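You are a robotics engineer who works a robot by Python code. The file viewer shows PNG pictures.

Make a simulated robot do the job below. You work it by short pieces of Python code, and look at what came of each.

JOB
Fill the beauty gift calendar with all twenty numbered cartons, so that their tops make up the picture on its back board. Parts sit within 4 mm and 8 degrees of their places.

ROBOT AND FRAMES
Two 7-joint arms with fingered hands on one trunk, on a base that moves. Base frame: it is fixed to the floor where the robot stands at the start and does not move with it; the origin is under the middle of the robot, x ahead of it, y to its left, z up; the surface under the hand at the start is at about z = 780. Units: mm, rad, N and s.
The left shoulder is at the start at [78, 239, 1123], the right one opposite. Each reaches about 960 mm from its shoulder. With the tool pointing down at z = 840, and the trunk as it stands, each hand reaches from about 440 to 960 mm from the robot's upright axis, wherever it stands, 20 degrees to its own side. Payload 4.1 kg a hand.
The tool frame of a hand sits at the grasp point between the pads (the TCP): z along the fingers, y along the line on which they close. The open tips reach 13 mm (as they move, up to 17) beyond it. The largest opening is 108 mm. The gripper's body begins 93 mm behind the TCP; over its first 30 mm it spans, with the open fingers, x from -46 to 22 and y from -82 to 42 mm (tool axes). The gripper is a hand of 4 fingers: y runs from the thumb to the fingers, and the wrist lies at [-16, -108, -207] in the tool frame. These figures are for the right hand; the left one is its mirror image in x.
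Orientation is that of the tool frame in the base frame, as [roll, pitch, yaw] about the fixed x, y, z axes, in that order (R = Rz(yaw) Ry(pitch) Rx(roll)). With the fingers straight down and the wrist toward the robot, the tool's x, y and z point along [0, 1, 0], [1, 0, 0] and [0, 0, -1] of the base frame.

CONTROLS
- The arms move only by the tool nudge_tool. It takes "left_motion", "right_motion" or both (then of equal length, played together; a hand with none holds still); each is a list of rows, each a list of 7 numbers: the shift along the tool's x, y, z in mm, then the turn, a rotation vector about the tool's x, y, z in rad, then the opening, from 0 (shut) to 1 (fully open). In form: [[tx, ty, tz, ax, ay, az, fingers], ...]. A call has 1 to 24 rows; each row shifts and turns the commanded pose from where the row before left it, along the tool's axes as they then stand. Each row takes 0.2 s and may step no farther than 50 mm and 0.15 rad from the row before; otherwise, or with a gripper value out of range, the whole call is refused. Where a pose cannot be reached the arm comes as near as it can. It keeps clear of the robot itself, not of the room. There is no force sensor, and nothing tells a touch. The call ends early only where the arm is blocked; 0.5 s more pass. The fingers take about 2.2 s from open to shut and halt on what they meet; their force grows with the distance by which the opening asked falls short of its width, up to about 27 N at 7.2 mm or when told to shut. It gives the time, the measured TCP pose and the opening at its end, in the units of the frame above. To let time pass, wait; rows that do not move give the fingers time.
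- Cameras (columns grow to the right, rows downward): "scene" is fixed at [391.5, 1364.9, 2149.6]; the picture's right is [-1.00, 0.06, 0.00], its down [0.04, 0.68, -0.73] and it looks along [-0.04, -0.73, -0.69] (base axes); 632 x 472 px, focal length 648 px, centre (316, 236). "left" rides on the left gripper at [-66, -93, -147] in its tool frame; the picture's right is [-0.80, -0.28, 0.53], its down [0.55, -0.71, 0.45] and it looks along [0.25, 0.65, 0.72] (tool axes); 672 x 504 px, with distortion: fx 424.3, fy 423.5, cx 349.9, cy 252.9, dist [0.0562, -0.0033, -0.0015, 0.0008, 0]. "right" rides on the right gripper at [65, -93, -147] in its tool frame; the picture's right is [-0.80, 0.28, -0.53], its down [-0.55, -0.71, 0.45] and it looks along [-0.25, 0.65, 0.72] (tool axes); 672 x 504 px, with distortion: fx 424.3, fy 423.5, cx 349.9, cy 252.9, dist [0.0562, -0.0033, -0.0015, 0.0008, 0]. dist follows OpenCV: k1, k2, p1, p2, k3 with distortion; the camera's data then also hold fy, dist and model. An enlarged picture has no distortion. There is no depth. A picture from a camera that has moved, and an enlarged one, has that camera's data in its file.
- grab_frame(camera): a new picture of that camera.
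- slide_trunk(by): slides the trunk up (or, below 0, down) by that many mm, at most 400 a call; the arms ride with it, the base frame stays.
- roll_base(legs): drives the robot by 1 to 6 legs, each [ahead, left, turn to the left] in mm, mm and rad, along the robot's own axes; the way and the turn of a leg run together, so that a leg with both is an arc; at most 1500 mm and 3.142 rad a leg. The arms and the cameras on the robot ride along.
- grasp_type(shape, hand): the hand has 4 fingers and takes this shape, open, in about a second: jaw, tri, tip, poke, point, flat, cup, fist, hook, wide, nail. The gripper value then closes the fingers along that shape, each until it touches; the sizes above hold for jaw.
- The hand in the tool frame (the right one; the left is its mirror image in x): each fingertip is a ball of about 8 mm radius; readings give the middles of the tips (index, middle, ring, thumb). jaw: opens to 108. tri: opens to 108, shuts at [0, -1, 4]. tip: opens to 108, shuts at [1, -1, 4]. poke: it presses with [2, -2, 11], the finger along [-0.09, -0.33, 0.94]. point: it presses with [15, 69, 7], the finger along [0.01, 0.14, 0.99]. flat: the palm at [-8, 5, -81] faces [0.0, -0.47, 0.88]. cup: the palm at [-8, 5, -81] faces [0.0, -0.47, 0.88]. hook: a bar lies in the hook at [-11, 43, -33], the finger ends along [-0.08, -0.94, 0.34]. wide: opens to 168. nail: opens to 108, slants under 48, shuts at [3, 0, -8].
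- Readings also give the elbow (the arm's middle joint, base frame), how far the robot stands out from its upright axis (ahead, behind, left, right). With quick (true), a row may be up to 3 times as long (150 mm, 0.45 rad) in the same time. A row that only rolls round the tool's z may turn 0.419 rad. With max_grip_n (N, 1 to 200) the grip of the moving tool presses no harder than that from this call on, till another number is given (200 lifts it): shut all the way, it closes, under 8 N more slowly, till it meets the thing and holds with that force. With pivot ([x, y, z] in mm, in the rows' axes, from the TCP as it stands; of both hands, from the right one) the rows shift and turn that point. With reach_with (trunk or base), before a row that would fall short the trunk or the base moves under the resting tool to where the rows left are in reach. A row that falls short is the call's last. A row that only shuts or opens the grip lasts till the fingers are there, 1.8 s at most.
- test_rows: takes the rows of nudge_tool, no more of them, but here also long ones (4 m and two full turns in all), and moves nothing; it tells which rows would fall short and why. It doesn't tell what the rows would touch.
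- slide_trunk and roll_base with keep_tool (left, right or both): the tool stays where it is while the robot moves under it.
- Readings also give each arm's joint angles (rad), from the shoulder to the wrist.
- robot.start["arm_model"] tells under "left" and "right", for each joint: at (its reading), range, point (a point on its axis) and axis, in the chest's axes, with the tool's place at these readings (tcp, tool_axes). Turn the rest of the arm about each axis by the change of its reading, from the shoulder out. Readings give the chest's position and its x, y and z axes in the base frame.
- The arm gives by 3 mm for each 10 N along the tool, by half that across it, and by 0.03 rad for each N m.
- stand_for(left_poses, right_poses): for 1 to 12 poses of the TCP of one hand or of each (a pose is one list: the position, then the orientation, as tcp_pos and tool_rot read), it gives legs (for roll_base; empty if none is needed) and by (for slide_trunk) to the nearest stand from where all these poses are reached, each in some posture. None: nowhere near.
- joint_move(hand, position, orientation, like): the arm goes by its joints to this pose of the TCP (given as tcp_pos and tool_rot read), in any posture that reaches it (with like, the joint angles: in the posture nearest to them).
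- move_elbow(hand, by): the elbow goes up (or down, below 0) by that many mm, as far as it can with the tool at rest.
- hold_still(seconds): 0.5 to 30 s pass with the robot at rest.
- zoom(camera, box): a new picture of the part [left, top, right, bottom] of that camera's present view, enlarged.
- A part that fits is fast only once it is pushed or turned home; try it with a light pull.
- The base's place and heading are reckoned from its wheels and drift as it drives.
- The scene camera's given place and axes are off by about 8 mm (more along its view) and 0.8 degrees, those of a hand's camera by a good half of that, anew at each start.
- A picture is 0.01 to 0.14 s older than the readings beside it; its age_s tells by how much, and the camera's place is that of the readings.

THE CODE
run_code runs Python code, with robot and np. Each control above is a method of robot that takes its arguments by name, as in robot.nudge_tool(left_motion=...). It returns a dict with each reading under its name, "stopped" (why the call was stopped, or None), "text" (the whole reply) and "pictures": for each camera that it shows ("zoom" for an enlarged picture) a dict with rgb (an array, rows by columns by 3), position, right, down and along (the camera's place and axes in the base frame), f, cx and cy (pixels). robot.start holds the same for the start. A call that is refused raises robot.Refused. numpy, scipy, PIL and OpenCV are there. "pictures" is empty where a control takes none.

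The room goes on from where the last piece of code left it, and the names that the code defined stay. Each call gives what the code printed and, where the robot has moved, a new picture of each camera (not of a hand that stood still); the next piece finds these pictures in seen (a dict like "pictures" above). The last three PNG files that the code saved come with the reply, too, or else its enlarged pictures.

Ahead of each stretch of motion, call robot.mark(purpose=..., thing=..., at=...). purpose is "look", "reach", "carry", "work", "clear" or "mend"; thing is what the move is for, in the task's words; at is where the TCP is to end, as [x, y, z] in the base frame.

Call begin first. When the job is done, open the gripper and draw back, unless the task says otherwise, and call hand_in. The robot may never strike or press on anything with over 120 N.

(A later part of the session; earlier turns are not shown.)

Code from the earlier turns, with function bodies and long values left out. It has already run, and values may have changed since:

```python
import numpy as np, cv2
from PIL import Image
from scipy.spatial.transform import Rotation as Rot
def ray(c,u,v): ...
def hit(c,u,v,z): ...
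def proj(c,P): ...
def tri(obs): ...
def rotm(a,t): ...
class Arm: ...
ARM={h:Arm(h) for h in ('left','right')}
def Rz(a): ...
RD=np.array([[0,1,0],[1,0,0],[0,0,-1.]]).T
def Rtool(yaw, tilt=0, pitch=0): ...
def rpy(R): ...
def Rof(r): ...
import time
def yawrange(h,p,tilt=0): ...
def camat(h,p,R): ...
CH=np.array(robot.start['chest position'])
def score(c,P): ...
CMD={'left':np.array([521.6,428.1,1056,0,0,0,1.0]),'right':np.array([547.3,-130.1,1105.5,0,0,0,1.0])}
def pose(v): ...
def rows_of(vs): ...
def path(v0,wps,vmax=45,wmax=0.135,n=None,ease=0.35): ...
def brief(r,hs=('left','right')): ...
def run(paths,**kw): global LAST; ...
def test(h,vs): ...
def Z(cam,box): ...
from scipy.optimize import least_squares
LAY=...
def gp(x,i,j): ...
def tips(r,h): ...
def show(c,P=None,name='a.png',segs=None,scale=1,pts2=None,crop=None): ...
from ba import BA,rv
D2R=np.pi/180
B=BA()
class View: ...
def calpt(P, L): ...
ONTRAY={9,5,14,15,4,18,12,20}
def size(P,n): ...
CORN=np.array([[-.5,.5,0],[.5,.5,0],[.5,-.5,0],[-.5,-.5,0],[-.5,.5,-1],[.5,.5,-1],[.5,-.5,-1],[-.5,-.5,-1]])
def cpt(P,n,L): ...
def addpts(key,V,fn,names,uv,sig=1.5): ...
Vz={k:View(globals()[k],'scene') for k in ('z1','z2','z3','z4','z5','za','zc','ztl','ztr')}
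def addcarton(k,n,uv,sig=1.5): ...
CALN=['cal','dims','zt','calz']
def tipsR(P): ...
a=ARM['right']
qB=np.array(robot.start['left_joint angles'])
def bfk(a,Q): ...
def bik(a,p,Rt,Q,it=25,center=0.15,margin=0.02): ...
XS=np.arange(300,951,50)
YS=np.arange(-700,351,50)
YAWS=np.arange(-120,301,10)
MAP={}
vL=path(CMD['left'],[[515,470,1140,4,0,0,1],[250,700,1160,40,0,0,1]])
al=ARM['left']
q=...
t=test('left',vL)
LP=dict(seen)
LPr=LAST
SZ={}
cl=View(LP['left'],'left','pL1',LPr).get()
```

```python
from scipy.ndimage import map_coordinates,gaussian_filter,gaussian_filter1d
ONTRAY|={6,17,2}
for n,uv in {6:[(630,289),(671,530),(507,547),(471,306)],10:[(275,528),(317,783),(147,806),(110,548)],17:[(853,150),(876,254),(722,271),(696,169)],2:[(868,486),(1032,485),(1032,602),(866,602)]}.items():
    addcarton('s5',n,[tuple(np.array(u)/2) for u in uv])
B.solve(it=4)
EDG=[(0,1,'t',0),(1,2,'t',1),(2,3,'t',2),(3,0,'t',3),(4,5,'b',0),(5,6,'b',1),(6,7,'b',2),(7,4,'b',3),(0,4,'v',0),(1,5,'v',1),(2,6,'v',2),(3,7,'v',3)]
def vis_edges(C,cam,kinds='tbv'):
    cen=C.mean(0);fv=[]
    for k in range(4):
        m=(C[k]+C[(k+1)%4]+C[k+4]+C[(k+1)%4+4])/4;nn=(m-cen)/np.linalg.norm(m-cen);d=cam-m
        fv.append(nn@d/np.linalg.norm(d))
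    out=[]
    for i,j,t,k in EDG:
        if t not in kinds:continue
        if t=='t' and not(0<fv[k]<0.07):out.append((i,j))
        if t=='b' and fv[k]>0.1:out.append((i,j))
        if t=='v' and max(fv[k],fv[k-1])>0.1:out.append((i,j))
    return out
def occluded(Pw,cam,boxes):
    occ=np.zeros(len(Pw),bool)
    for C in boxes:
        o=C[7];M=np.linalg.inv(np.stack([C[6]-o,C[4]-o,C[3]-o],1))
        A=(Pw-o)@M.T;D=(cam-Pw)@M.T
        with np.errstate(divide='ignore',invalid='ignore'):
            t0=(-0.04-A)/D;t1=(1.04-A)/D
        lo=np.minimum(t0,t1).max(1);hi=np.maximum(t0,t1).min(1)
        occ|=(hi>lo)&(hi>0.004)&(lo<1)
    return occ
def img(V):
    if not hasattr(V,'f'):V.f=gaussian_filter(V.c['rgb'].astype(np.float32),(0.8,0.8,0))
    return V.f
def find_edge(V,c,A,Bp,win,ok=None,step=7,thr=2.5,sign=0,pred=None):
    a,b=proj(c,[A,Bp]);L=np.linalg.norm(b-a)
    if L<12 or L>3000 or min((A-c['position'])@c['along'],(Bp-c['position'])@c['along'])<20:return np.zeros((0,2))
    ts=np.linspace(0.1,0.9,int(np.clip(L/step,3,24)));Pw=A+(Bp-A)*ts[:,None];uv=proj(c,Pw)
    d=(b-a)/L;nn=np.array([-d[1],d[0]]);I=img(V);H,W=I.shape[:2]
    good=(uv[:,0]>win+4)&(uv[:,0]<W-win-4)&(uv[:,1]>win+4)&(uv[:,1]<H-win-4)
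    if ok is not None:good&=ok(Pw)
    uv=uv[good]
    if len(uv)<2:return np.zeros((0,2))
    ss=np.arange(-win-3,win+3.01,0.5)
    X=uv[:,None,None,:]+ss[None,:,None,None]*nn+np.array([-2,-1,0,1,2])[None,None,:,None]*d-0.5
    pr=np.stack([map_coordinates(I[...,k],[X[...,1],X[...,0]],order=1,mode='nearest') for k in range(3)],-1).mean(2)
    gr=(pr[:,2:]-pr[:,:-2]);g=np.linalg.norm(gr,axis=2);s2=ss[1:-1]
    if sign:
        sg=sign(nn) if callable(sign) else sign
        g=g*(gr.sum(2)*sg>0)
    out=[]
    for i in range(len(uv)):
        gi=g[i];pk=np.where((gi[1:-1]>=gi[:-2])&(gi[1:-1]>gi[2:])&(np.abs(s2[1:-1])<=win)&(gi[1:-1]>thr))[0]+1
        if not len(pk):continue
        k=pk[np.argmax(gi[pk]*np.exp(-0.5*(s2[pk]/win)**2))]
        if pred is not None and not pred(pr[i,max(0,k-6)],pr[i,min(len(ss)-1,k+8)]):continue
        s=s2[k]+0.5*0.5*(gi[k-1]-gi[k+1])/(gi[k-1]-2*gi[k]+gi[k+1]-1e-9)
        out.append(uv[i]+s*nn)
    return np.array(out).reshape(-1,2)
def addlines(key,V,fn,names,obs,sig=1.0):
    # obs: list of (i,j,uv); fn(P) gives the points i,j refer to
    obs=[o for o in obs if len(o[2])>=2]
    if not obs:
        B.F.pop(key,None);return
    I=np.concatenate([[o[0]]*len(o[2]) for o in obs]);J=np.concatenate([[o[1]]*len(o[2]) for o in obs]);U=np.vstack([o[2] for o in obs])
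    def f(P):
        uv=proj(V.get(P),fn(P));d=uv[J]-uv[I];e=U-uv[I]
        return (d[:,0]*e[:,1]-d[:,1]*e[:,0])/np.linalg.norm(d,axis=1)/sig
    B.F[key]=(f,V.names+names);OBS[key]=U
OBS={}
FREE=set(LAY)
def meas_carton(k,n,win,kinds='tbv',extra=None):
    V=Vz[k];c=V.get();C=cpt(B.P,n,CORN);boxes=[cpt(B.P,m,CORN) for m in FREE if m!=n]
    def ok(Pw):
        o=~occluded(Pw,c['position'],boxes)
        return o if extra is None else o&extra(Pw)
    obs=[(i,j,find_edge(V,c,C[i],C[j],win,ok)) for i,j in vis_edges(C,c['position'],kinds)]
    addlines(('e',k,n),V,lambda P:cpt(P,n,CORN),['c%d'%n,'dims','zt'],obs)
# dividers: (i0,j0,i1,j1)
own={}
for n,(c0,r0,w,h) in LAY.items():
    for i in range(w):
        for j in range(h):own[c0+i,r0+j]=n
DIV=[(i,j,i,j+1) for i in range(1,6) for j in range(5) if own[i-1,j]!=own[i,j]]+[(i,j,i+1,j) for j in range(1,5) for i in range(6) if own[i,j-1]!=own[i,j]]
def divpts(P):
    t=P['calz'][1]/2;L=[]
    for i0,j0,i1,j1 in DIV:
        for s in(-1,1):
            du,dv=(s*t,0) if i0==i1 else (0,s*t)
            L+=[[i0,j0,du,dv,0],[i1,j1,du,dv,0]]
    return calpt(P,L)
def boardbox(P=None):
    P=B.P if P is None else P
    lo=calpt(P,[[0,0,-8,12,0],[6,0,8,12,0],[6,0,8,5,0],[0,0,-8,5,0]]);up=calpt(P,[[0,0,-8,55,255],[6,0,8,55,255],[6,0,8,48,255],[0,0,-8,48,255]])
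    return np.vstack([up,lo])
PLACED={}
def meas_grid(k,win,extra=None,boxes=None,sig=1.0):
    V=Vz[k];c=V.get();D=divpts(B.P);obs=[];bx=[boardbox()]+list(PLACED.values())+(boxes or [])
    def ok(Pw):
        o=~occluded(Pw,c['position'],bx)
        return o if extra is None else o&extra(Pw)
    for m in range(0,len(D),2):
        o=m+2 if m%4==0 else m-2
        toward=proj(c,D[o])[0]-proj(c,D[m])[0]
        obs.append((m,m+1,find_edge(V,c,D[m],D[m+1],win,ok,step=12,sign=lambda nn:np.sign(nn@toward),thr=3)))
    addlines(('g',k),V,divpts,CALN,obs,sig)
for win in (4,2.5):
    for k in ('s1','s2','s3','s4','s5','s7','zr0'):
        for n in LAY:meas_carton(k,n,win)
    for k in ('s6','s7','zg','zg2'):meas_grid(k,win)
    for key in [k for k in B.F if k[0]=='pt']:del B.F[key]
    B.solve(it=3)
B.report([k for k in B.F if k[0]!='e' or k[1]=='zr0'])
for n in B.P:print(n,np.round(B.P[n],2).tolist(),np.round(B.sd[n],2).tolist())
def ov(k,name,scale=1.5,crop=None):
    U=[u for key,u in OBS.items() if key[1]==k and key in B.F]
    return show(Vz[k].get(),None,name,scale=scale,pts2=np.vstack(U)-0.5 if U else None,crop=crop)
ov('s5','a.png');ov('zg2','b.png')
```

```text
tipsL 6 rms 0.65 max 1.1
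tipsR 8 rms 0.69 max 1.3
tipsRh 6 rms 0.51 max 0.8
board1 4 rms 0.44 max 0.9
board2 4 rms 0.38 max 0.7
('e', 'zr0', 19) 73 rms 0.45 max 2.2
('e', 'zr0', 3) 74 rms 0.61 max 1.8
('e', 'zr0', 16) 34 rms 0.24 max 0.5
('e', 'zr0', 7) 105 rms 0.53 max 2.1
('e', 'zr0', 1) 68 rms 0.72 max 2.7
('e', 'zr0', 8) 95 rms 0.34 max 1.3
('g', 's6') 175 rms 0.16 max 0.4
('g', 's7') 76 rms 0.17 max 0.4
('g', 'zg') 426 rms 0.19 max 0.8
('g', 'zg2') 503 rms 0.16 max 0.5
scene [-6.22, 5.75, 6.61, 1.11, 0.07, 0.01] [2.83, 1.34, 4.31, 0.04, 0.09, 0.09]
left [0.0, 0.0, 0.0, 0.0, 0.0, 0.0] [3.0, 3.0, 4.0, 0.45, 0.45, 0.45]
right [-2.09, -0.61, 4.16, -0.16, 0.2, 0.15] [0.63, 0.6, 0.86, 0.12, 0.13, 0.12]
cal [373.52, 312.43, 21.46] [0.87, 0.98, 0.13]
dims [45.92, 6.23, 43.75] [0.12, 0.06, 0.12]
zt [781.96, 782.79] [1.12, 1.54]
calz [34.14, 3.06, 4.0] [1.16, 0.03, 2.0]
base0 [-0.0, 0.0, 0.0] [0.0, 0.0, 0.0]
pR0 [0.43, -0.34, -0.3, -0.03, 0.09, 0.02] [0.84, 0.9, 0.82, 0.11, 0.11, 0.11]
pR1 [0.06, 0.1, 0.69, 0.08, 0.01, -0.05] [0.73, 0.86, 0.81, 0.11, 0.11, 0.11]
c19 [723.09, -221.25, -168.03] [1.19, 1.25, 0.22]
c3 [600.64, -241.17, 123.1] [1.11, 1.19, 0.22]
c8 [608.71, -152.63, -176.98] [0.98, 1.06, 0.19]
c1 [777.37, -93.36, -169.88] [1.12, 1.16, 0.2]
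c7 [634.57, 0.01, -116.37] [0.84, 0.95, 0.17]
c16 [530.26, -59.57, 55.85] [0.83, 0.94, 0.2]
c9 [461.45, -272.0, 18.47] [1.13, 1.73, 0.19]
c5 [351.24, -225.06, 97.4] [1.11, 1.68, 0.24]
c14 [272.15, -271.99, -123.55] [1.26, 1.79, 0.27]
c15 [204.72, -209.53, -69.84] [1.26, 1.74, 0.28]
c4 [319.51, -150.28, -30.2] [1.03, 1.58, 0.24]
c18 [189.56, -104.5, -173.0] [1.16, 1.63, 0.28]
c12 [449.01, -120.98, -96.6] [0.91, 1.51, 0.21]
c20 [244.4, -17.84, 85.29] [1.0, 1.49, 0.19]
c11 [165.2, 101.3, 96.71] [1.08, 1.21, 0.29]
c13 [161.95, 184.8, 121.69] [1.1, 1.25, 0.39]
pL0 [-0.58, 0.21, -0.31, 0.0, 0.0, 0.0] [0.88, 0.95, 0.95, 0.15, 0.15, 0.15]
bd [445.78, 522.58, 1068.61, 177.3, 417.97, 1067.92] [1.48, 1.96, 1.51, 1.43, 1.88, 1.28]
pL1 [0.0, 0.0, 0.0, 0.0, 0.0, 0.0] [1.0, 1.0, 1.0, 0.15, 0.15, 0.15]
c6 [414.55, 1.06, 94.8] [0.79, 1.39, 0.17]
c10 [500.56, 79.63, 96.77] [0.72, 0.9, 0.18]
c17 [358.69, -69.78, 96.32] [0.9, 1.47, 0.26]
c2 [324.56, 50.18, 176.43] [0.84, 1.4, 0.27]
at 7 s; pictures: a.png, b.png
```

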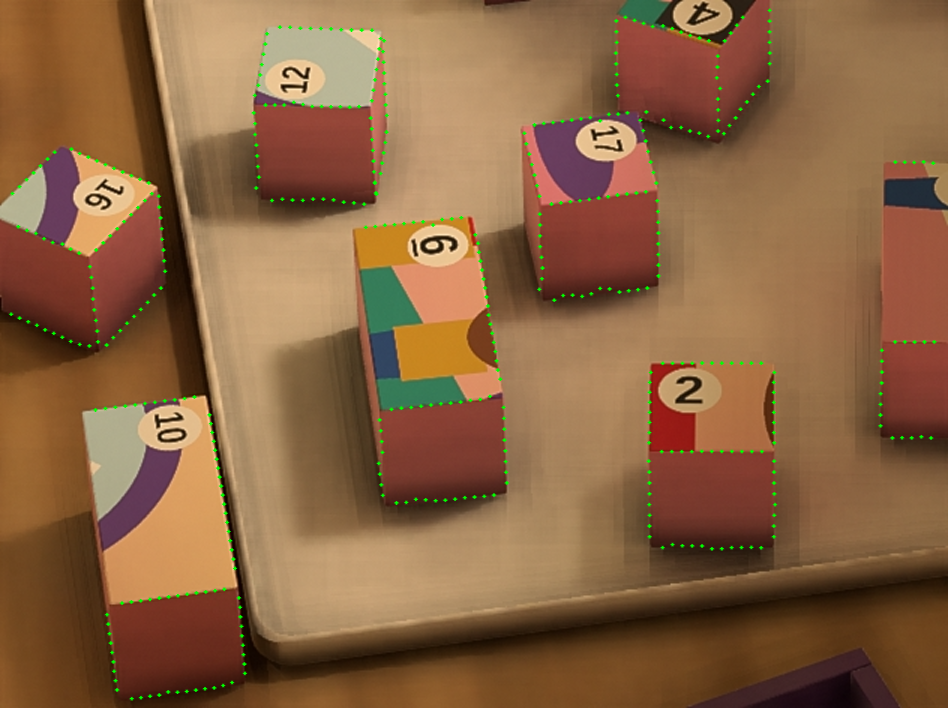

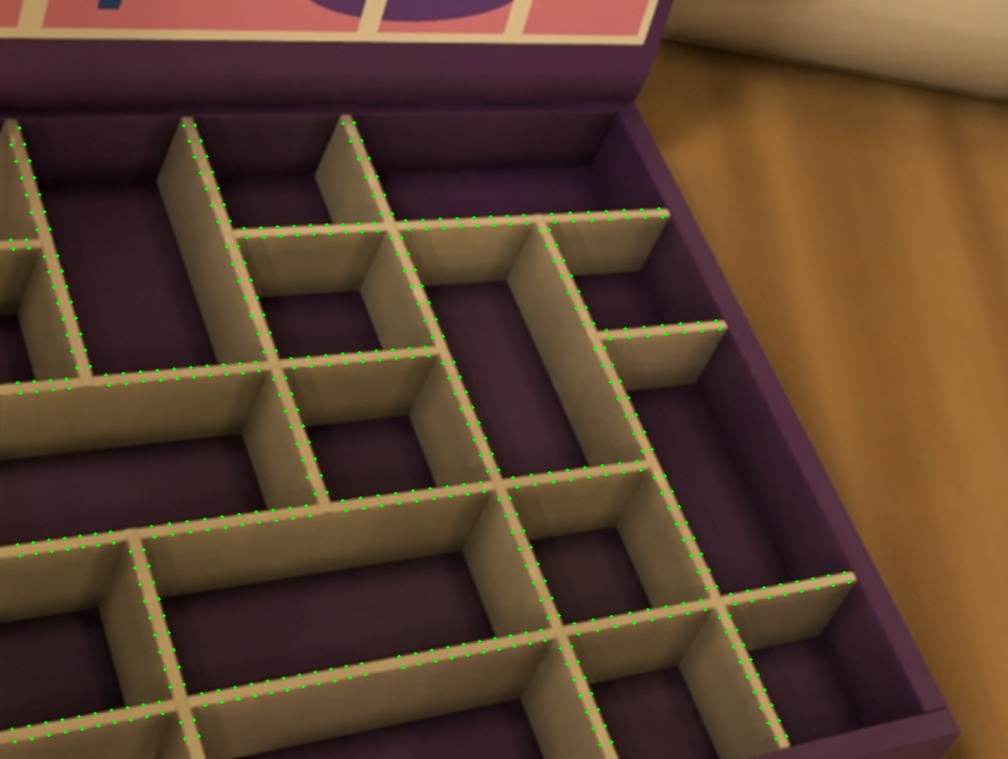

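```python
c=Vz['zg2'].get()
for (i,j,du,dv),uv in (((5,1,-1.5,-1.5),(508,281)),((4,1,-1.5,-1.5),(360,289)),((4,2,-1.5,-1.5),(409,415)),((3,2,-1.5,-1.5),(243,434)),((4,3,-1.5,-1.5),(463,551))):
    s=least_squares(lambda z:proj(c,calpt(B.P,[i,j,du,dv,z[0]]))[0]-np.array(uv)/1.5,[-25]);print(s.x,s.fun)
def tocal(Pw,P=None):
    P=B.P if P is None else P
    return (np.atleast_2d(Pw)-np.r_[P['cal'][:2],P['zt'][0]+P['calz'][0]])@rv([0,0,P['cal'][2]*D2R])
print(tocal(B.P['bd'].reshape(2,3)))
# picture on the board: corners -> plane of its front face
c=Vz['zb'].get();UV=np.array([(128,41),(591,170),(501,458),(63,453)])
def bp(x):
    w,h,v0,z0,t=x;up=np.array([0,np.sin(t),np.cos(t)])
    L=np.array([[-w/2,v0,z0]+up*h,[w/2,v0,z0]+up*h,[w/2,v0,z0],[-w/2,v0,z0]])
    return L@rv([0,0,B.P['cal'][2]*D2R]).T+np.r_[B.P['cal'][:2],B.P['zt'][0]+B.P['calz'][0]]
s=least_squares(lambda x:(proj(c,bp(x))-UV).ravel(),[276,230,125,20,0.17]);print(s.x[:4],np.degrees(s.x[4]),s.fun);BPIC=bp(s.x)
robot.mark(purpose='reach',thing='carton',at=[600,-150,900])
r=robot.grasp_type(shape='tri',hand='right');LAST=r;print(r['right_fingertips'],r['right_finger_gap'],r['right_tcp_pos'],r['chest position'])
zt=Z('scene',[240,100,345,179])
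```

```text
[-25.3] [-0.6 -0.3]
[-24.7] [0.4 0.2]
[-25.3] [0.1 0.1]
[-25.3] [-0.5 -0.2]
[-25.3] [-0.3 -0.2]
[[ 144.1  169.1  252.5]
 [-144.   170.   251.8]]
[275.1 226.6 117.7  25.9] 13.858408333326425 [-1.4  1.   1.  -1.5 -0.6 -0.2  1.2  0.2]
[[10.1, 61.0, 3.5], [-9.9, 62.2, 4.2], [-27.0, -6.7, -56.9], [-7.2, -61.6, 2.1]] 105.6 [367.1, 25.3, 1160.4] [1.7, 2.0, 1123.3]
at 8 s; pictures: scene, 033_zoom.png
```

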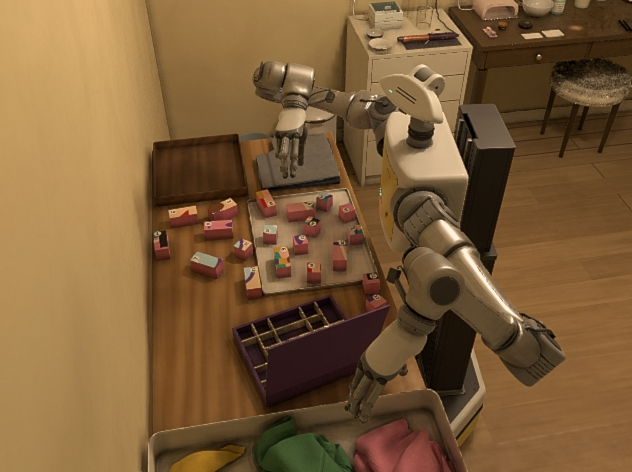

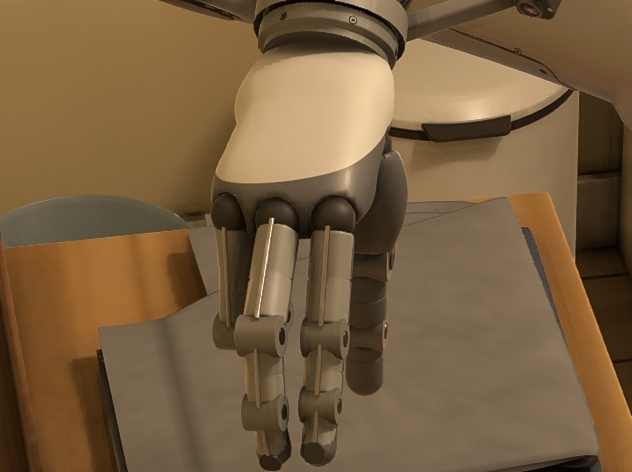

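```python
zw=Z('scene',[235,55,355,145]);zw2=Z('scene',[340,240,460,330])
def toolpts(r,h,L):return np.array(r[h+'_tcp_pos'])+np.array(L,float)@Rof(r[h+'_tool_rot']).T
def armpts(r,h):
    Rc=np.array(r['chest axes']).T;return ARM[h].fk(np.array(r[h+'_joint angles']))[2]@Rc.T+np.array(r['chest position'])
show(View(zw,'scene').get(),np.vstack([toolpts(r,'right',[[65,-93,-147],[-16,-108,-207],[0,0,-93]]),armpts(r,'right')]),'a.png',scale=1.3)
show(View(zw2,'scene').get(),np.vstack([toolpts(r,'left',[[-66,-93,-147],[16,-108,-207]]),armpts(r,'left')]),'b.png',scale=1.3)
print(zw['f']*1.3/1900,zw2['f']*1.3/1150)
print((armpts(r,'right')-r['right_tcp_pos'])@Rof(r['right_tool_rot']))
```

```text
2.3266578947368424 3.84404347826087
[[ 223.4 -275.4  -36.1]
 [ 185.8 -322.9  -77.9]
 [  77.4 -352.5 -101.7]
 [-181.2 -392.4 -167.6]
 [-164.  -287.  -194.7]
 [ -11.9 -110.1 -209.3]
 [ -11.9  -76.9 -165.5]]
at 8 s; pictures: a.png, b.png
```

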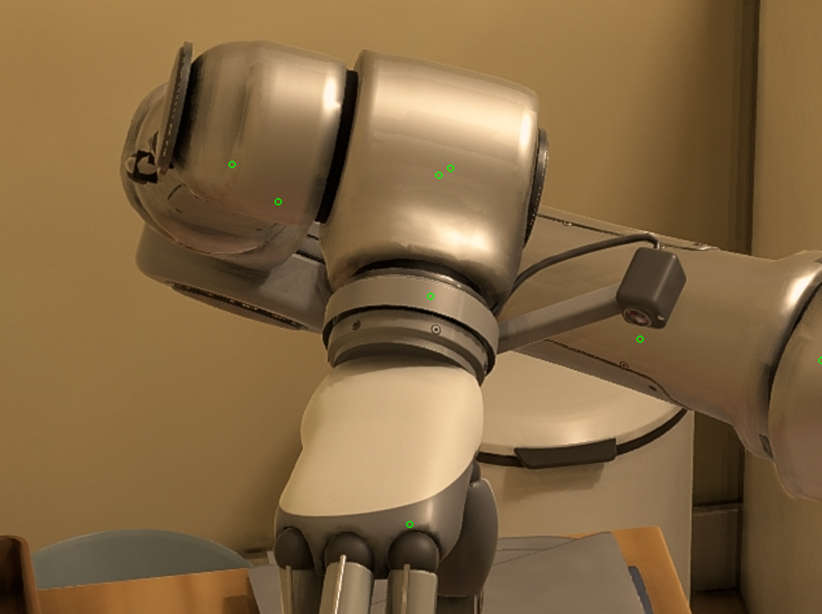

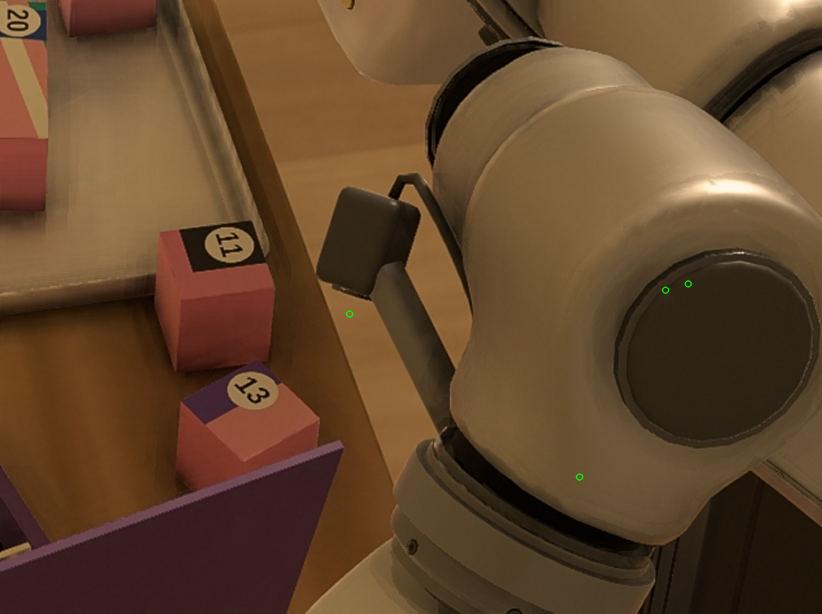

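```python
A6=ARM['right'].fk(np.array(r['right_joint angles']))[3][5];print('axis6 in tool',A6@Rof(r['right_tool_rot']))
S6=np.sign(-(A6@Rof(r['right_tool_rot']))[0])
def handsph(gap):
    yt=gap/2+8
    return np.array([[10,yt,5,8.5],[-10,yt,5,8.5],[-3,-yt,4,8.5],[10,yt*0.8+16,-20,11],[-10,yt*0.8+16,-20,11],[-3,-yt*0.8-11,-24,11],
      [12,yt*0.4+40,-48,12],[-10,yt*0.4+40,-48,12],[-32,42,-52,13],[-30,10,-48,12],[10,32,-95,14],[-33,30,-95,16],[0,-yt*0.4-30,-55,15],[0,-52,-90,24],
      [-12,0,-105,35],[-12,-45,-130,38],[-12,-77,-165,41],[72,-111,-166,22],[-12,-110,-209,62]])
def boxdist(Pw,C):
    o=C.mean(0);E=np.stack([C[6]-C[7],C[4]-C[7],C[3]-C[7]]);h=np.linalg.norm(E,axis=1)/2;E=E/(2*h[:,None])
    return np.linalg.norm(np.maximum(np.abs((Pw-o)@E.T)-h,0),axis=-1)
def board_d(Pw):
    L=tocal(Pw.reshape(-1,3));t=np.radians(13.2)
    n=(L[:,1]-113)*np.cos(t)-L[:,2]*np.sin(t);s=(L[:,1]-113)*np.sin(t)+L[:,2]*np.cos(t)
    return np.linalg.norm(np.maximum(np.c_[np.abs(L[:,0])-144,np.abs(n-3)-3,np.abs(s-130)-130],0),axis=1).reshape(Pw.shape[:-1])
def wall_d(Pw):return (798-0.123*Pw[...,1]-Pw[...,0])*0.9925
def cell(n,P=None):
    P=B.P if P is None else P
    c0,r0,w,h=LAY[n];return calpt(P,[c0+w/2,r0+h/2,0,0,-25.3+P['dims'][2]])[0]
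def top(n):return cpt(B.P,n,[0,0,0])[0]
def wrap(a,lo=-110):return (a-lo)%360+lo
OPT={}
for n in sorted(LAY):
    OPT[n]=[]
    for k in (0,1,2,-1):
        gy=wrap(B.P['c%d'%n][2]+90*k);py=B.P['cal'][2]+90*k;w=size(B.P,n)[k%2]
        if gy>245:continue
        for tl in (0,8,-8,14,-14,20,-20,26):
            H=handsph(min(w+16,105));Rg=Rtool(gy,tl);Wg=top(n)+[0,0,-2]+H[:,:3]@Rg.T
            H2=handsph(w+8);Wp=cell(n)+[0,0,0]+H2[:,:3]@Rtool(py,tl).T
            cw=(wall_d(Wg)-H[:,3]);cb=np.minimum(board_d(Wp)-H2[:,3],board_d(Wg)-H[:,3]);need=np.r_[[5]*8,[8]*8,[14]*3]
            if (cw>need).all() and (cb>need).all():
                blk=[m for m in LAY if m!=n and (boxdist(Wg,cpt(B.P,m,CORN))-H[:,3]).min()<3]
                OPT[n].append(dict(k=k,gy=gy,py=py,tl=tl,w=w,blk=blk));break
    print(n,top(n)[:2],cell(n)[:2],[(o['k'],round(o['gy']),o['tl'],round(o['w']),o['blk']) for o in OPT[n]])
```

```text
axis6 in tool [ 0.9 -0.4  0.3]
1 [777.4 -93.4] [291.9 206.3] [(1, -80, 26, 86, []), (-1, 100, -20, 86, [])]
2 [324.6  50.2] [292.6 330. ] [(0, 176, 0, 40, []), (1, -94, 0, 40, []), (2, -4, 0, 40, [])]
3 [ 600.6 -241.2] [327.  368.1] [(0, 123, 8, 40, []), (2, -57, 0, 40, [])]
4 [ 319.5 -150.3] [326.2 244.5] [(0, -30, 0, 40, []), (1, 60, 0, 40, []), (2, 150, 0, 40, []), (-1, 240, 0, 40, [])]
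5 [ 351.2 -225.1] [488.8 333.1] [(0, 97, 0, 40, []), (1, 187, 0, 86, []), (2, -83, 0, 40, []), (-1, 7, 0, 86, [])]
6 [414.5   1.1] [330.8 295.6] [(0, 95, 0, 86, []), (1, 185, 0, 40, []), (2, -85, 0, 86, [])]
7 [634.6   0. ] [429.2 359. ] [(0, 244, 0, 40, []), (1, -26, 0, 86, []), (2, 64, 0, 40, [])]
8 [ 608.7 -152.6] [407.1 227. ] [(0, 183, 0, 86, []), (1, -87, 0, 40, []), (2, 3, 0, 86, []), (-1, 93, 0, 40, [])]
9 [ 461.5 -272. ] [258.3 291.8] [(0, 18, 0, 40, []), (1, 108, 0, 86, []), (2, 198, 0, 40, [])]
10 [500.6  79.6] [425.4 431.5] [(0, 97, 14, 86, []), (2, -83, -20, 86, [])]
11 [165.2 101.3] [343.  201.8] [(0, 97, 0, 40, []), (1, 187, 0, 40, []), (2, -83, 0, 40, []), (-1, 7, 0, 40, [])]
12 [ 449. -121.] [378.1 363.6] [(0, -97, 0, 40, []), (1, -7, 0, 40, []), (2, 83, 0, 40, [])]
13 [161.9 184.8] [454.4 294.9] [(0, 122, 0, 40, []), (1, 212, 0, 40, []), (2, -58, 0, 40, []), (-1, 32, 0, 40, [])]
14 [ 272.2 -272. ] [394.9 320.8] [(0, 236, 0, 40, []), (1, -34, 0, 40, []), (2, 56, 0, 40, [5])]
15 [ 204.7 -209.5] [514. 269.] [(0, -70, 0, 40, []), (1, 20, 0, 40, []), (2, 110, 0, 40, []), (-1, 200, 0, 40, [])]
16 [530.3 -59.6] [361.3 406.3] [(0, 56, 14, 40, []), (2, 236, -20, 40, [])]
17 [358.7 -69.8] [471.2 252.2] [(0, 96, 0, 40, []), (1, 186, 0, 40, []), (2, -84, 0, 40, []), (-1, 6, 0, 40, [])]
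18 [ 189.6 -104.5] [463.5 397.2] [(0, 187, 0, 40, []), (1, -83, 0, 40, []), (2, 7, 0, 40, [])]
19 [ 723.1 -221.2] [254.5 364.3] [(2, 12, -20, 86, [])]
20 [244.4 -17.8] [390.3 269.7] [(0, 85, 0, 86, []), (1, 175, 0, 40, []), (2, -95, 0, 86, []), (-1, -5, 0, 40, [])]
at 8 s; pictures: none, as the robot has not moved
```

```python
ALLO=[(n,o) for n in sorted(LAY) for o in OPT[n]]
PW=np.array([[*top(n),o['gy'],o['tl']] for n,o in ALLO]+[[*(cell(n)+[0,0,15]),o['py'],o['tl']] for n,o in ALLO])
def Rbatch(yaw,tl):
    return Rot.from_euler('z',yaw[:,None],degrees=True).as_matrix()@RD@Rot.from_euler('y',tl[:,None],degrees=True).as_matrix()
qmid=qB.copy()
for yy in range(0,91,10):qmid,_=a.ik(np.array([600,-200,-280]),Rtool(yy),qmid,200)
def trunk_d(Pc):return np.linalg.norm(np.maximum(np.abs(Pc-[10,0,-60])-[115,140,260],0),axis=-1)
def evalst(ST,PW):
    ST=np.array(ST,float);S=np.repeat(ST,len(PW),0);W=np.tile(PW,(len(ST),1))
    Rb=Rot.from_euler('z',S[:,2:3],degrees=True).as_matrix();o=np.c_[S[:,:2],1122+S[:,3]]
    p=np.einsum('nji,nj->ni',Rb,W[:,:3]-o)-[6,3,0];yaw=W[:,3]-S[:,2];Q=np.tile(qmid,(len(p),1))
    for s in np.linspace(0.1,1,10):
        Q,m,P=bik(a,p*s+(1-s)*np.array([600,-200,-280]),Rbatch(90+(yaw-90)*s,W[:,4]*s),Q,6 if s<1 else 14,0.4)
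    pp,RR,P,A=bfk(a,Q);m=np.where(Q[:,5]<0,m,-1)
    off=P[:,5]-80*A[:,5]
    Sp=np.stack([off,(off+P[:,4])/2,P[:,4],P[:,3],P[:,5],pp+RR@[72,-111,-166]],1);rad=np.array([52,48,50,65,60,22])
    Sw=np.einsum('nij,nkj->nki',Rb,Sp+[6,3,0])+o[:,None]
    cl=np.minimum((np.minimum(board_d(Sw),wall_d(Sw))-rad).min(1),(trunk_d(Sp)-rad).min(1)-25)
    cl=np.minimum(cl,(Sw[...,2]-rad).min(1)-870)
    return np.where(cl>10,m,-2).reshape(len(ST),-1),Q.reshape(len(ST),len(PW),7)
ST=[(bx,by,hd,dz) for bx in (0,-70,-140,-210,-280,-350) for by in (-100,0,80,160,240,320) for hd in (0,15,30) for dz in (0,) if (128-0.13*by-bx)>=(125 if hd==0 else 190)]
t=time.time();MG,QS=evalst(ST,PW);print(len(ST),time.time()-t)
no=len(ALLO);OKM=np.minimum(MG[:,:no],MG[:,no:])
NS=sorted(LAY)
CM=np.stack([OKM[:,[i for i,(m,o) in enumerate(ALLO) if m==n]].max(1) for n in NS],1)
for j,n in enumerate(NS):
    i=CM[:,j].argmax();print(n,(CM[:,j]>0.2).sum(),ST[i],CM[i,j].round(2))
i0=ST.index((0,0,0,0));print('here',{n:round(CM[i0,j],2) for j,n in enumerate(NS)})
best=sorted([(np.sort(np.maximum(CM[i],CM[j]))[:4].round(2).tolist(),ST[i],ST[j]) for i in range(len(ST)) for j in range(i)],reverse=True)[:8]
for b in best:print(b)
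best=sorted([(np.sort(np.maximum(np.maximum(CM[i],CM[j]),CM[i0]))[:4].round(2).tolist(),ST[i],ST[j]) for i in range(len(ST)) for j in range(i)],reverse=True)[:8]
for b in best:print(b)
```

```text
84 9.40078091621399
1 25 (-210, 80, 30, 0) 0.55
2 51 (-280, -100, 30, 0) 0.44
3 26 (-70, 320, 0, 0) 0.49
4 69 (-350, 240, 15, 0) 0.76
5 57 (-280, 80, 15, 0) 0.69
6 74 (-350, 0, 15, 0) 0.66
7 54 (-280, 320, 30, 0) 0.8
8 48 (-280, 320, 30, 0) 0.51
9 60 (-210, -100, 30, 0) 0.71
10 45 (-210, 0, 30, 0) 0.73
11 55 (-210, -100, 15, 0) 0.6
12 55 (-350, 240, 30, 0) 0.77
13 55 (-70, -100, 30, 0) 0.63
14 35 (-350, 320, 15, 0) 0.64
15 24 (-280, 320, 15, 0) 0.38
16 52 (-350, 0, 30, 0) 0.81
17 77 (-350, 80, 15, 0) 0.8
18 24 (-350, 240, 30, 0) 0.45
19 34 (-140, 80, 30, 0) 0.63
20 59 (-350, 320, 0, 0) 0.79
here {1: np.float64(0.07), 2: np.float64(-2.0), 3: np.float64(0.16), 4: np.float64(-2.0), 5: np.float64(0.12), 6: np.float64(0.46), 7: np.float64(0.27), 8: np.float64(0.31), 9: np.float64(0.37), 10: np.float64(0.13), 11: np.float64(0.23), 12: np.float64(-1.0), 13: np.float64(0.23), 14: np.float64(-1.0), 15: np.float64(-2.0), 16: np.float64(0.14), 17: np.float64(0.29), 18: np.float64(-2.0), 19: np.float64(0.08), 20: np.float64(0.03)}
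([0.29, 0.3, 0.33, 0.33], (-350, 320, 0, 0), (-140, 80, 15, 0))
([0.29, 0.29, 0.29, 0.31], (-350, 320, 0, 0), (-210, 80, 30, 0))
([0.28, 0.29, 0.3, 0.32], (-210, 320, 0, 0), (-140, 0, 15, 0))
([0.27, 0.3, 0.33, 0.33], (-280, 240, 15, 0), (-140, 80, 15, 0))
([0.27, 0.3, 0.31, 0.33], (-280, 320, 0, 0), (-140, 80, 15, 0))
([0.27, 0.29, 0.32, 0.33], (-350, 320, 0, 0), (-70, 80, 0, 0))
([0.27, 0.29, 0.3, 0.31], (-280, 320, 0, 0), (-210, 80, 30, 0))
([0.27, 0.29, 0.3, 0.3], (-280, 320, 0, 0), (-140, 80, 30, 0))
([0.29, 0.3, 0.33, 0.33], (-350, 320, 0, 0), (-140, 80, 15, 0))
([0.29, 0.29, 0.31, 0.32], (-350, 320, 0, 0), (-210, 80, 30, 0))
([0.28, 0.29, 0.31, 0.35], (-350, 320, 0, 0), (-140, 0, 15, 0))
([0.28, 0.29, 0.31, 0.34], (-280, 240, 15, 0), (-140, 0, 15, 0))
([0.28, 0.29, 0.31, 0.32], (-280, 320, 15, 0), (-140, 0, 15, 0))
([0.28, 0.29, 0.3, 0.32], (-210, 320, 0, 0), (-140, 0, 15, 0))
([0.27, 0.3, 0.33, 0.33], (-280, 240, 15, 0), (-140, 80, 15, 0))
([0.27, 0.3, 0.31, 0.35], (-280, 320, 0, 0), (-140, 160, 15, 0))
at 8 s; pictures: none, as the robot has not moved
```

```python
ST2=[(bx,by,hd,dz) for bx in (-100,-150,-200,-250,-300) for by in (0,60,120,180) for hd in (0,10,20,30,40) for dz in (0,80) if (128-0.13*by-bx)>=(125 if hd==0 else 200)]
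t=time.time();MG,QS=evalst(ST2,PW);print(len(ST2),time.time()-t)
OKM=np.minimum(MG[:,:no],MG[:,no:])
CM=np.stack([OKM[:,[i for i,(m,o) in enumerate(ALLO) if m==n]].max(1) for n in NS],1)
b1=sorted([(np.sort(CM[i])[:5].round(2).tolist(),ST2[i],[NS[j] for j in np.argsort(CM[i])[:5]]) for i in range(len(ST2))],reverse=True)[:5]
for b in b1:print(b)
best=sorted([(np.sort(np.maximum(CM[i],CM[j]))[:5].round(2).tolist(),ST2[i],ST2[j]) for i in range(len(ST2)) for j in range(i) if ST2[i][3]==ST2[j][3]],reverse=True)[:12]
for b in best:print(b)
```

```text
200 21.133466005325317
([0.04, 0.11, 0.15, 0.16, 0.18], (-250, 180, 40, 80), [11, 13, 2, 18, 5])
([0.02, 0.08, 0.1, 0.19, 0.2], (-100, 180, 0, 80), [18, 15, 11, 20, 2])
([0.02, 0.07, 0.09, 0.17, 0.18], (-200, 120, 30, 80), [18, 11, 15, 14, 20])
([0.02, 0.04, 0.11, 0.11, 0.13], (-250, 120, 40, 0), [11, 18, 14, 15, 2])
([0.02, 0.03, 0.13, 0.16, 0.17], (-200, 180, 20, 0), [11, 18, 15, 2, 13])
([0.27, 0.38, 0.38, 0.4, 0.41], (-300, 180, 20, 80), (-150, 0, 40, 80))
([0.27, 0.38, 0.38, 0.39, 0.4], (-300, 180, 20, 80), (-150, 0, 30, 80))
([0.27, 0.37, 0.38, 0.38, 0.4], (-300, 180, 20, 80), (-100, 0, 20, 80))
([0.27, 0.36, 0.38, 0.4, 0.42], (-300, 180, 20, 80), (-100, 180, 10, 80))
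([0.27, 0.36, 0.38, 0.4, 0.42], (-300, 180, 20, 80), (-150, 180, 20, 80))
([0.27, 0.36, 0.38, 0.4, 0.42], (-300, 180, 20, 80), (-150, 120, 20, 80))
([0.27, 0.36, 0.38, 0.4, 0.42], (-300, 180, 20, 80), (-150, 60, 30, 80))
([0.27, 0.36, 0.38, 0.4, 0.42], (-300, 180, 20, 80), (-200, 120, 40, 80))
([0.27, 0.36, 0.38, 0.4, 0.41], (-300, 180, 20, 80), (-200, 180, 30, 80))
([0.27, 0.36, 0.38, 0.4, 0.41], (-300, 180, 20, 80), (-200, 60, 40, 80))
([0.27, 0.36, 0.38, 0.4, 0.4], (-300, 180, 20, 80), (-200, 120, 30, 80))
([0.27, 0.36, 0.38, 0.39, 0.4], (-300, 180, 20, 80), (-150, 120, 30, 80))
at 8 s; pictures: none, as the robot has not moved
```

```python
STS=[(-150,120,20,80),(-300,180,20,80),(-290,200,22,80)]
MG,QS=evalst(STS,PW)
for i,(n,o) in enumerate(ALLO):
    m=[(MG[s,i],MG[s,no+i]) for s in range(len(STS))]
    if max(min(x) for x in m)>0.15:print(n,LAY[n],'k',o['k'],'gy',round(o['gy']),'tl',o['tl'],'w',round(o['w']),' '.join('%5.2f/%5.2f%s'%(*x,'*' if min(x)>0.25 else ' ') for x in m))
```

```text
1 (0, 3, 1, 2) k 1 gy -80 tl 26 w 86  0.60/ 0.53* -1.00/ 0.63  -1.00/ 0.65 
2 (1, 1, 1, 1) k 0 gy 176 tl 0 w 40  0.43/ 0.17   0.42/ 0.47*  0.43/ 0.42*
2 (1, 1, 1, 1) k 2 gy -4 tl 0 w 40 -2.00/ 0.50   0.30/ 0.34*  0.25/ 0.38 
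3 (2, 0, 1, 2) k 2 gy -57 tl 0 w 40  0.45/ 0.42*  0.73/-2.00   0.80/-2.00 
4 (1, 3, 1, 1) k 0 gy -30 tl 0 w 40 -1.00/ 0.22   0.33/ 0.44*  0.32/ 0.36*
4 (1, 3, 1, 1) k 1 gy 60 tl 0 w 40  0.21/ 0.36   0.59/ 0.77*  0.61/ 0.68*
4 (1, 3, 1, 1) k 2 gy 150 tl 0 w 40  0.40/ 0.50*  0.43/ 0.34*  0.44/ 0.37*
5 (5, 2, 1, 2) k 0 gy 97 tl 0 w 40  0.50/ 0.56*  0.70/ 0.86*  0.64/ 0.82*
5 (5, 2, 1, 2) k 1 gy 187 tl 0 w 86  0.45/ 0.94*  0.22/-1.00   0.19/ 0.70 
6 (1, 2, 2, 1) k 0 gy 95 tl 0 w 86  0.39/ 0.24   0.89/ 0.54*  0.92/ 0.45*
6 (1, 2, 2, 1) k 1 gy 185 tl 0 w 40  0.46/ 0.47*  0.28/ 0.86*  0.30/ 0.75*
6 (1, 2, 2, 1) k 2 gy -85 tl 0 w 86 -1.00/ 0.47   0.21/ 0.30   0.20/ 0.35 
7 (4, 1, 1, 2) k 1 gy -26 tl 0 w 86  0.48/ 0.92*  0.85/ 0.80*  0.85/ 0.83*
7 (4, 1, 1, 2) k 2 gy 64 tl 0 w 40  1.02/ 0.22  -1.00/-1.00  -1.00/-1.00 
8 (2, 4, 2, 1) k 1 gy -87 tl 0 w 40  0.18/ 0.57  -1.00/ 0.82  -1.00/ 0.84 
8 (2, 4, 2, 1) k 2 gy 3 tl 0 w 86  0.73/ 0.42*  1.01/ 0.16   1.07/ 0.25 
9 (0, 1, 1, 2) k 0 gy 18 tl 0 w 40  0.52/ 0.06   1.03/ 0.36*  1.00/ 0.27*
9 (0, 1, 1, 2) k 1 gy 108 tl 0 w 86  0.67/ 0.29* -1.00/ 0.58  -1.00/ 0.49 
9 (0, 1, 1, 2) k 2 gy 198 tl 0 w 40  0.22/ 0.55  -1.00/ 0.41  -1.00/ 0.44 
10 (4, 0, 2, 1) k 0 gy 97 tl 14 w 86  0.84/ 0.67* -1.00/ 0.84   0.46/ 0.89*
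11 (1, 4, 1, 1) k 1 gy 187 tl 0 w 40  0.07/ 0.34   0.40/ 0.79*  0.32/ 0.71*
12 (3, 1, 1, 1) k 0 gy -97 tl 0 w 40 -1.00/ 0.36   0.19/ 0.63   0.19/ 0.60 
12 (3, 1, 1, 1) k 1 gy -7 tl 0 w 40  0.23/ 0.76   0.70/ 0.89*  0.67/ 0.91*
12 (3, 1, 1, 1) k 2 gy 83 tl 0 w 40  0.54/ 0.34*  0.84/-1.00   0.84/-2.00 
13 (4, 3, 1, 1) k 0 gy 122 tl 0 w 40 -2.00/ 0.49   0.25/ 0.78   0.18/ 0.76 
13 (4, 3, 1, 1) k 1 gy 212 tl 0 w 40  0.29/ 0.86*  0.51/ 0.75*  0.42/ 0.78*
14 (3, 2, 1, 1) k 1 gy -34 tl 0 w 40  0.03/ 0.71   0.38/ 0.86*  0.38/ 0.88*
14 (3, 2, 1, 1) k 2 gy 56 tl 0 w 40  0.28/ 0.37*  0.39/-1.00   0.34/ 0.15 
15 (5, 4, 1, 1) k -1 gy 200 tl 0 w 40  0.02/ 0.15   0.40/ 0.27*  0.35/ 0.15 
16 (3, 0, 1, 1) k 0 gy 56 tl 14 w 40  0.75/ 0.53*  0.79/ 0.80*  0.85/ 0.72*
17 (4, 4, 1, 1) k 0 gy 96 tl 0 w 40  0.27/ 0.52*  0.86/ 0.83*  0.80/ 0.81*
17 (4, 4, 1, 1) k 1 gy 186 tl 0 w 40  0.47/ 0.85*  0.34/ 0.71*  0.35/ 0.74*
17 (4, 4, 1, 1) k -1 gy 6 tl 0 w 40  0.02/ 0.02   0.41/ 0.10   0.39/ 0.21 
18 (5, 1, 1, 1) k 0 gy 187 tl 0 w 40 -1.00/ 0.55   0.42/ 0.82*  0.38/ 0.78*
19 (0, 0, 2, 1) k 2 gy 12 tl -20 w 86  1.09/ 0.63* -1.00/ 0.43  -1.00/ 0.46 
20 (2, 3, 2, 1) k 0 gy 85 tl 0 w 86 -2.00/ 0.36   0.32/ 0.67*  0.30/ 0.58*
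20 (2, 3, 2, 1) k 1 gy 175 tl 0 w 40  0.13/ 0.59   0.48/ 0.85*  0.50/ 0.87*
at 8 s; pictures: none, as the robot has not moved
```

```python
def PWof(sel):
    oo=[(n,[o for o in OPT[n] if o['k']==k][0]) for n,k in sel]
    return np.array([[*top(n),o['gy'],o['tl']] for n,o in oo]+[[*(cell(n)+[0,0,15]),o['py'],o['tl']] for n,o in oo])
sel1=[(1,1),(19,2),(3,0),(8,-1),(8,1),(8,0),(8,2),(10,0),(7,1),(16,0),(9,0)]
STa=[(bx,by,hd,80) for bx in (-70,-100,-130,-160) for by in (-80,-40,0,40,80) for hd in (10,20,30,40) if (128-0.13*by-bx)>=205]
MG,_=evalst(STa,PWof(sel1));m=np.minimum(MG[:,:len(sel1)],MG[:,len(sel1):])
sc=np.minimum(m[:,[0,1,2]].min(1),m[:,3:7].max(1))
print(sel1)
for i in np.argsort(-sc)[:8]:print(STa[i],m[i].round(2).tolist())
sel2=[(15,1),(18,0),(14,1),(11,1),(11,0),(13,0),(13,1),(2,0),(4,1),(20,1),(12,1),(9,0),(5,0),(17,0),(6,1)]
STb=[(bx,by,hd,80) for bx in (-220,-250,-280,-310) for by in (120,160,200,240) for hd in (0,10,20,30)]
MG,_=evalst(STb,PWof(sel2));m=np.minimum(MG[:,:len(sel2)],MG[:,len(sel2):])
sc=m[:,[0,1,2,3,6,7,8,9]].min(1)
print(sel2)
for i in np.argsort(-sc)[:8]:print(STb[i],m[i].round(2).tolist())
```

```text
[(1, 1), (19, 2), (3, 0), (8, -1), (8, 1), (8, 0), (8, 2), (10, 0), (7, 1), (16, 0), (9, 0)]
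(-100, 0, 20, 80) [0.37, 0.48, 0.38, -1.0, 0.14, 0.29, 0.4, 0.46, 0.3, 0.47, 0.11]
(-130, -40, 30, 80) [0.37, 0.62, 0.39, -1.0, 0.13, 0.29, 0.39, 0.57, 0.31, 0.52, 0.13]
(-160, -80, 40, 80) [0.38, 0.6, 0.4, -1.0, 0.15, 0.27, 0.37, 0.71, 0.35, 0.55, 0.15]
(-160, -40, 40, 80) [0.39, 0.63, 0.36, -1.0, 0.19, 0.27, 0.4, 0.68, 0.37, 0.53, 0.11]
(-130, 0, 20, 80) [0.48, 0.48, 0.38, -1.0, 0.21, 0.22, 0.35, 0.46, 0.36, 0.49, 0.16]
(-100, -40, 20, 80) [0.37, 0.36, 0.42, -1.0, 0.1, 0.3, 0.35, 0.36, 0.29, 0.39, 0.17]
(-160, 0, 30, 80) [0.48, 0.61, 0.35, -1.0, 0.2, 0.22, 0.38, 0.67, 0.39, 0.57, 0.13]
(-100, 40, 10, 80) [0.5, 0.36, 0.35, -1.0, 0.22, 0.21, 0.36, 0.36, 0.37, 0.39, 0.14]
[(15, 1), (18, 0), (14, 1), (11, 1), (11, 0), (13, 0), (13, 1), (2, 0), (4, 1), (20, 1), (12, 1), (9, 0), (5, 0), (17, 0), (6, 1)]
(-250, 240, 10, 80) [0.27, 0.39, 0.4, 0.32, 0.06, 0.18, 0.41, 0.41, 0.61, 0.47, 0.68, 0.26, 0.63, 0.8, 0.31]
(-220, 200, 10, 80) [0.23, 0.27, 0.27, 0.26, -2.0, 0.13, 0.4, 0.37, 0.44, 0.45, 0.56, 0.28, 0.75, 0.67, 0.36]
(-280, 240, 20, 80) [0.22, 0.4, 0.41, 0.28, 0.06, 0.15, 0.35, 0.35, 0.63, 0.48, 0.7, 0.21, 0.64, 0.76, 0.3]
(-310, 160, 30, 80) [0.19, 0.36, 0.34, 0.32, 0.06, 0.18, 0.43, 0.44, 0.34, 0.54, 0.65, 0.29, 0.54, 0.72, 0.3]
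(-250, 240, 20, 80) [0.24, 0.3, 0.37, 0.19, -2.0, 0.07, 0.26, 0.28, 0.5, 0.45, 0.61, 0.14, 0.6, 0.65, 0.34]
(-280, 160, 20, 80) [0.18, 0.34, 0.3, 0.36, 0.06, 0.21, 0.5, 0.42, 0.49, 0.51, 0.63, 0.35, 0.69, 0.75, 0.32]
(-220, 160, 10, 80) [0.17, 0.25, 0.2, 0.32, -2.0, 0.18, 0.49, 0.37, 0.37, 0.45, 0.53, 0.29, 0.73, 0.62, 0.36]
(-250, 200, 20, 80) [0.16, 0.27, 0.3, 0.22, -2.0, 0.1, 0.34, 0.36, 0.5, 0.43, 0.56, 0.21, 0.61, 0.7, 0.35]
at 8 s; pictures: none, as the robot has not moved
```

```python
robot.mark(purpose='reach',thing='carton 8',at=[609,-153,830])
r=robot.slide_trunk(by=80);print(r['stopped'],r['chest position'])
r=robot.roll_base(legs=[[-120,24,0.349]]);LAST=r;print(r['text'])
```

```text
None [3.6, 2.3, 1200.9]
clock: 11.2
left_tcp_pos: [-113.0, 743.4, 1243.6]
left_tool_rot: [-3.14, -0.002, 2.602]
left_finger_gap: 107.5
left_shape: jaw
left_fingertips: [[-9.1, 61.0, 3.8], [9.3, 61.9, 3.9], [27.4, 62.1, -0.5], [7.0, -60.7, 2.0]]
left_joint angles: [-0.834, 1.318, 1.6, 2.072, 1.429, -1.84, 0.646]
left_elbow: [-386.7, 546.0, 1193.8]
right_tcp_pos: [220.1, 146.4, 1240.7]
right_tool_rot: [2.759, -0.141, -3.104]
right_finger_gap: 105.6
right_shape: tri
right_fingertips: [[10.1, 61.0, 3.5], [-9.9, 62.2, 4.2], [-27.1, -6.9, -59.8], [-7.2, -61.6, 2.1]]
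right_joint angles: [1.325, 0.869, -0.504, 2.208, -1.475, 1.14, -2.66]
right_elbow: [418.9, -270.7, 1222.6]
trunk travel left (down, up): [-707.0, 233.0]
robot x, y, heading: [-114.2, 4.6, 0.328]
stands out: [498.0, 289.0, 775.0, 514.0]
chest position: [-116.1, 5.7, 1200.7]
chest axes: [[0.945, 0.3272, -0.0011], [-0.3272, 0.945, -0.0019], [0.0004, 0.0022, 1.0]]
at 11 s; pictures: scene, right, left
```

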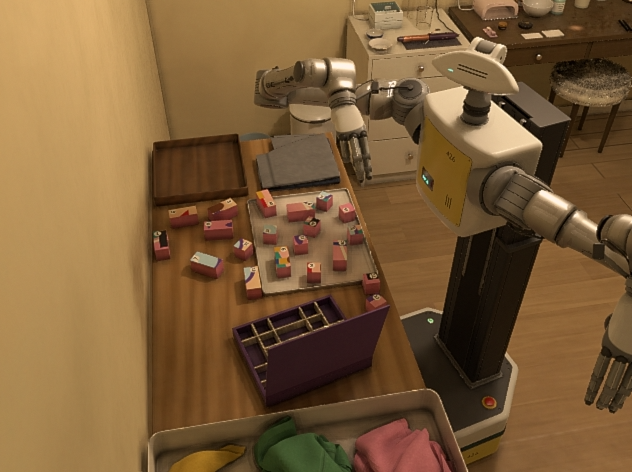

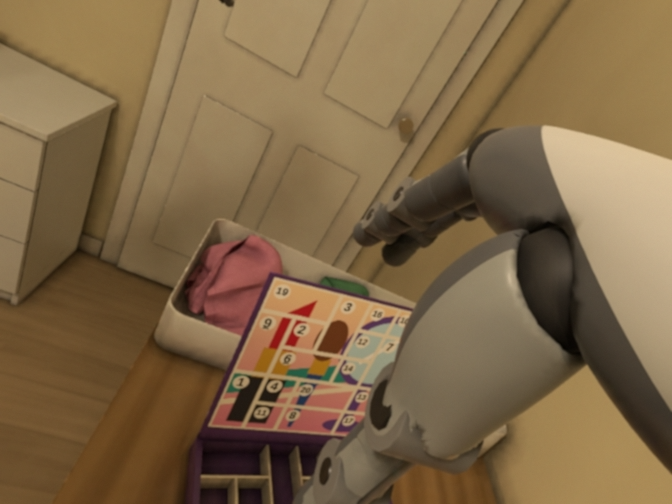

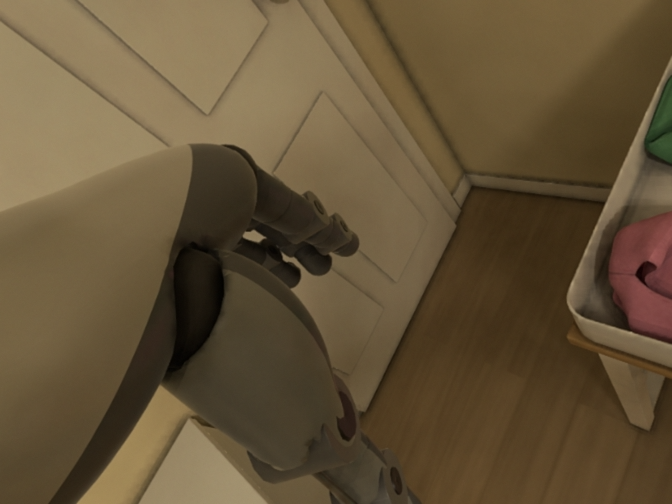

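```python
B.add('base1',[0,0,0],[6,6,0.6]);BASE='base1'
B.add('bpic',[0,117.7,25.9,13.9,45.9,45.4,3.0],[3,8,8,3,1,1,2])
BL=DIV+[(i,0,i+1,0) for i in range(6)]+[(i,5,i+1,5) for i in range(6)]+[(0,j,0,j+1) for j in range(5)]+[(6,j,6,j+1) for j in range(5)]
def bpts(P,L=None):
    u0,v0,z0,t,pu,pv,w=P['bpic'];t=t*D2R
    if L is None:
        L=[]
        for i0,j0,i1,j1 in DIV:
            for s in(-1,1):
                du,dv=(s*w/2,0) if i0==i1 else (0,s*w/2);L+=[[i0,j0,du,dv],[i1,j1,du,dv]]
    L=np.array(L,float);uu=(L[:,0]-3)*pu+L[:,2]+u0;s=(5-L[:,1])*pv+L[:,3]
    loc=np.c_[uu,v0+s*np.sin(t),z0+s*np.cos(t)]
    return loc@rv([0,0,P['cal'][2]*D2R]).T+np.r_[P['cal'][:2],P['zt'][0]+P['calz'][0]]
def hand_ok(V,gap):
    p,R=V.tool();H=handsph(gap)[:-2];Cn=p+H[:,:3]@R.T;cam=V.get()['position']
    def ok(Pw):
        d=Pw-cam;L=np.linalg.norm(d,axis=1);d=d/L[:,None];e=Cn-cam;t=d@e.T
        dist=np.sqrt(np.maximum((e**2).sum(1)[None]-t**2,0))
        return ~((dist<H[:,3]+1)&(t<L[:,None]+5)).any(1)
    return ok
def meas_board(k,win,extra=None,sig=1.2):
    V=Vz[k];c=V.get();D=bpts(B.P);obs=[]
    for m in range(0,len(D),2):
        o=m+2 if m%4==0 else m-2;toward=proj(c,D[o])[0]-proj(c,D[m])[0]
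        obs.append((m,m+1,find_edge(V,c,D[m],D[m+1],win,extra,step=14,sign=lambda nn:np.sign(nn@toward),thr=3)))
    addlines(('b',k),V,bpts,CALN+['bpic'],obs,sig)
addpts('tmp',Vz['zb'],lambda P:bpts(P,[[1,1,0,0],[4,1,0,0],[1,3,0,0],[4,3,0,0],[4,4,0,0],[2,4,0,0],[3,2,0,0]]),CALN+['bpic'],[(211,158),(454,209),(185,316),(413,337),(395,398),(251,390),(368,262)],2)
B.solve(free=['bpic'])
del B.F['tmp']
for win in(4,2.5):meas_board('zb',win);B.solve(free=['bpic'],it=3)
print(B.P['bpic'].round(2).tolist());B.report([('b','zb')])
Vz['h1']=View(Z('right',[150,265,420,503]),'right','pR2',LAST,BASE)
c=Vz['h1'].get();D=bpts(B.P);G=divpts(B.P)
show(c,None,'a.png',segs=[(D[m],D[m+1]) for m in range(0,len(D),2)]+[(G[m],G[m+1]) for m in range(0,len(G),2)],scale=1.3);None
```

```text
[-0.95, 118.12, 25.3, 12.01, 45.78, 45.8, 6.24]
('b', 'zb') 360 rms 0.26 max 2.2
at 11 s; pictures: a.png
```

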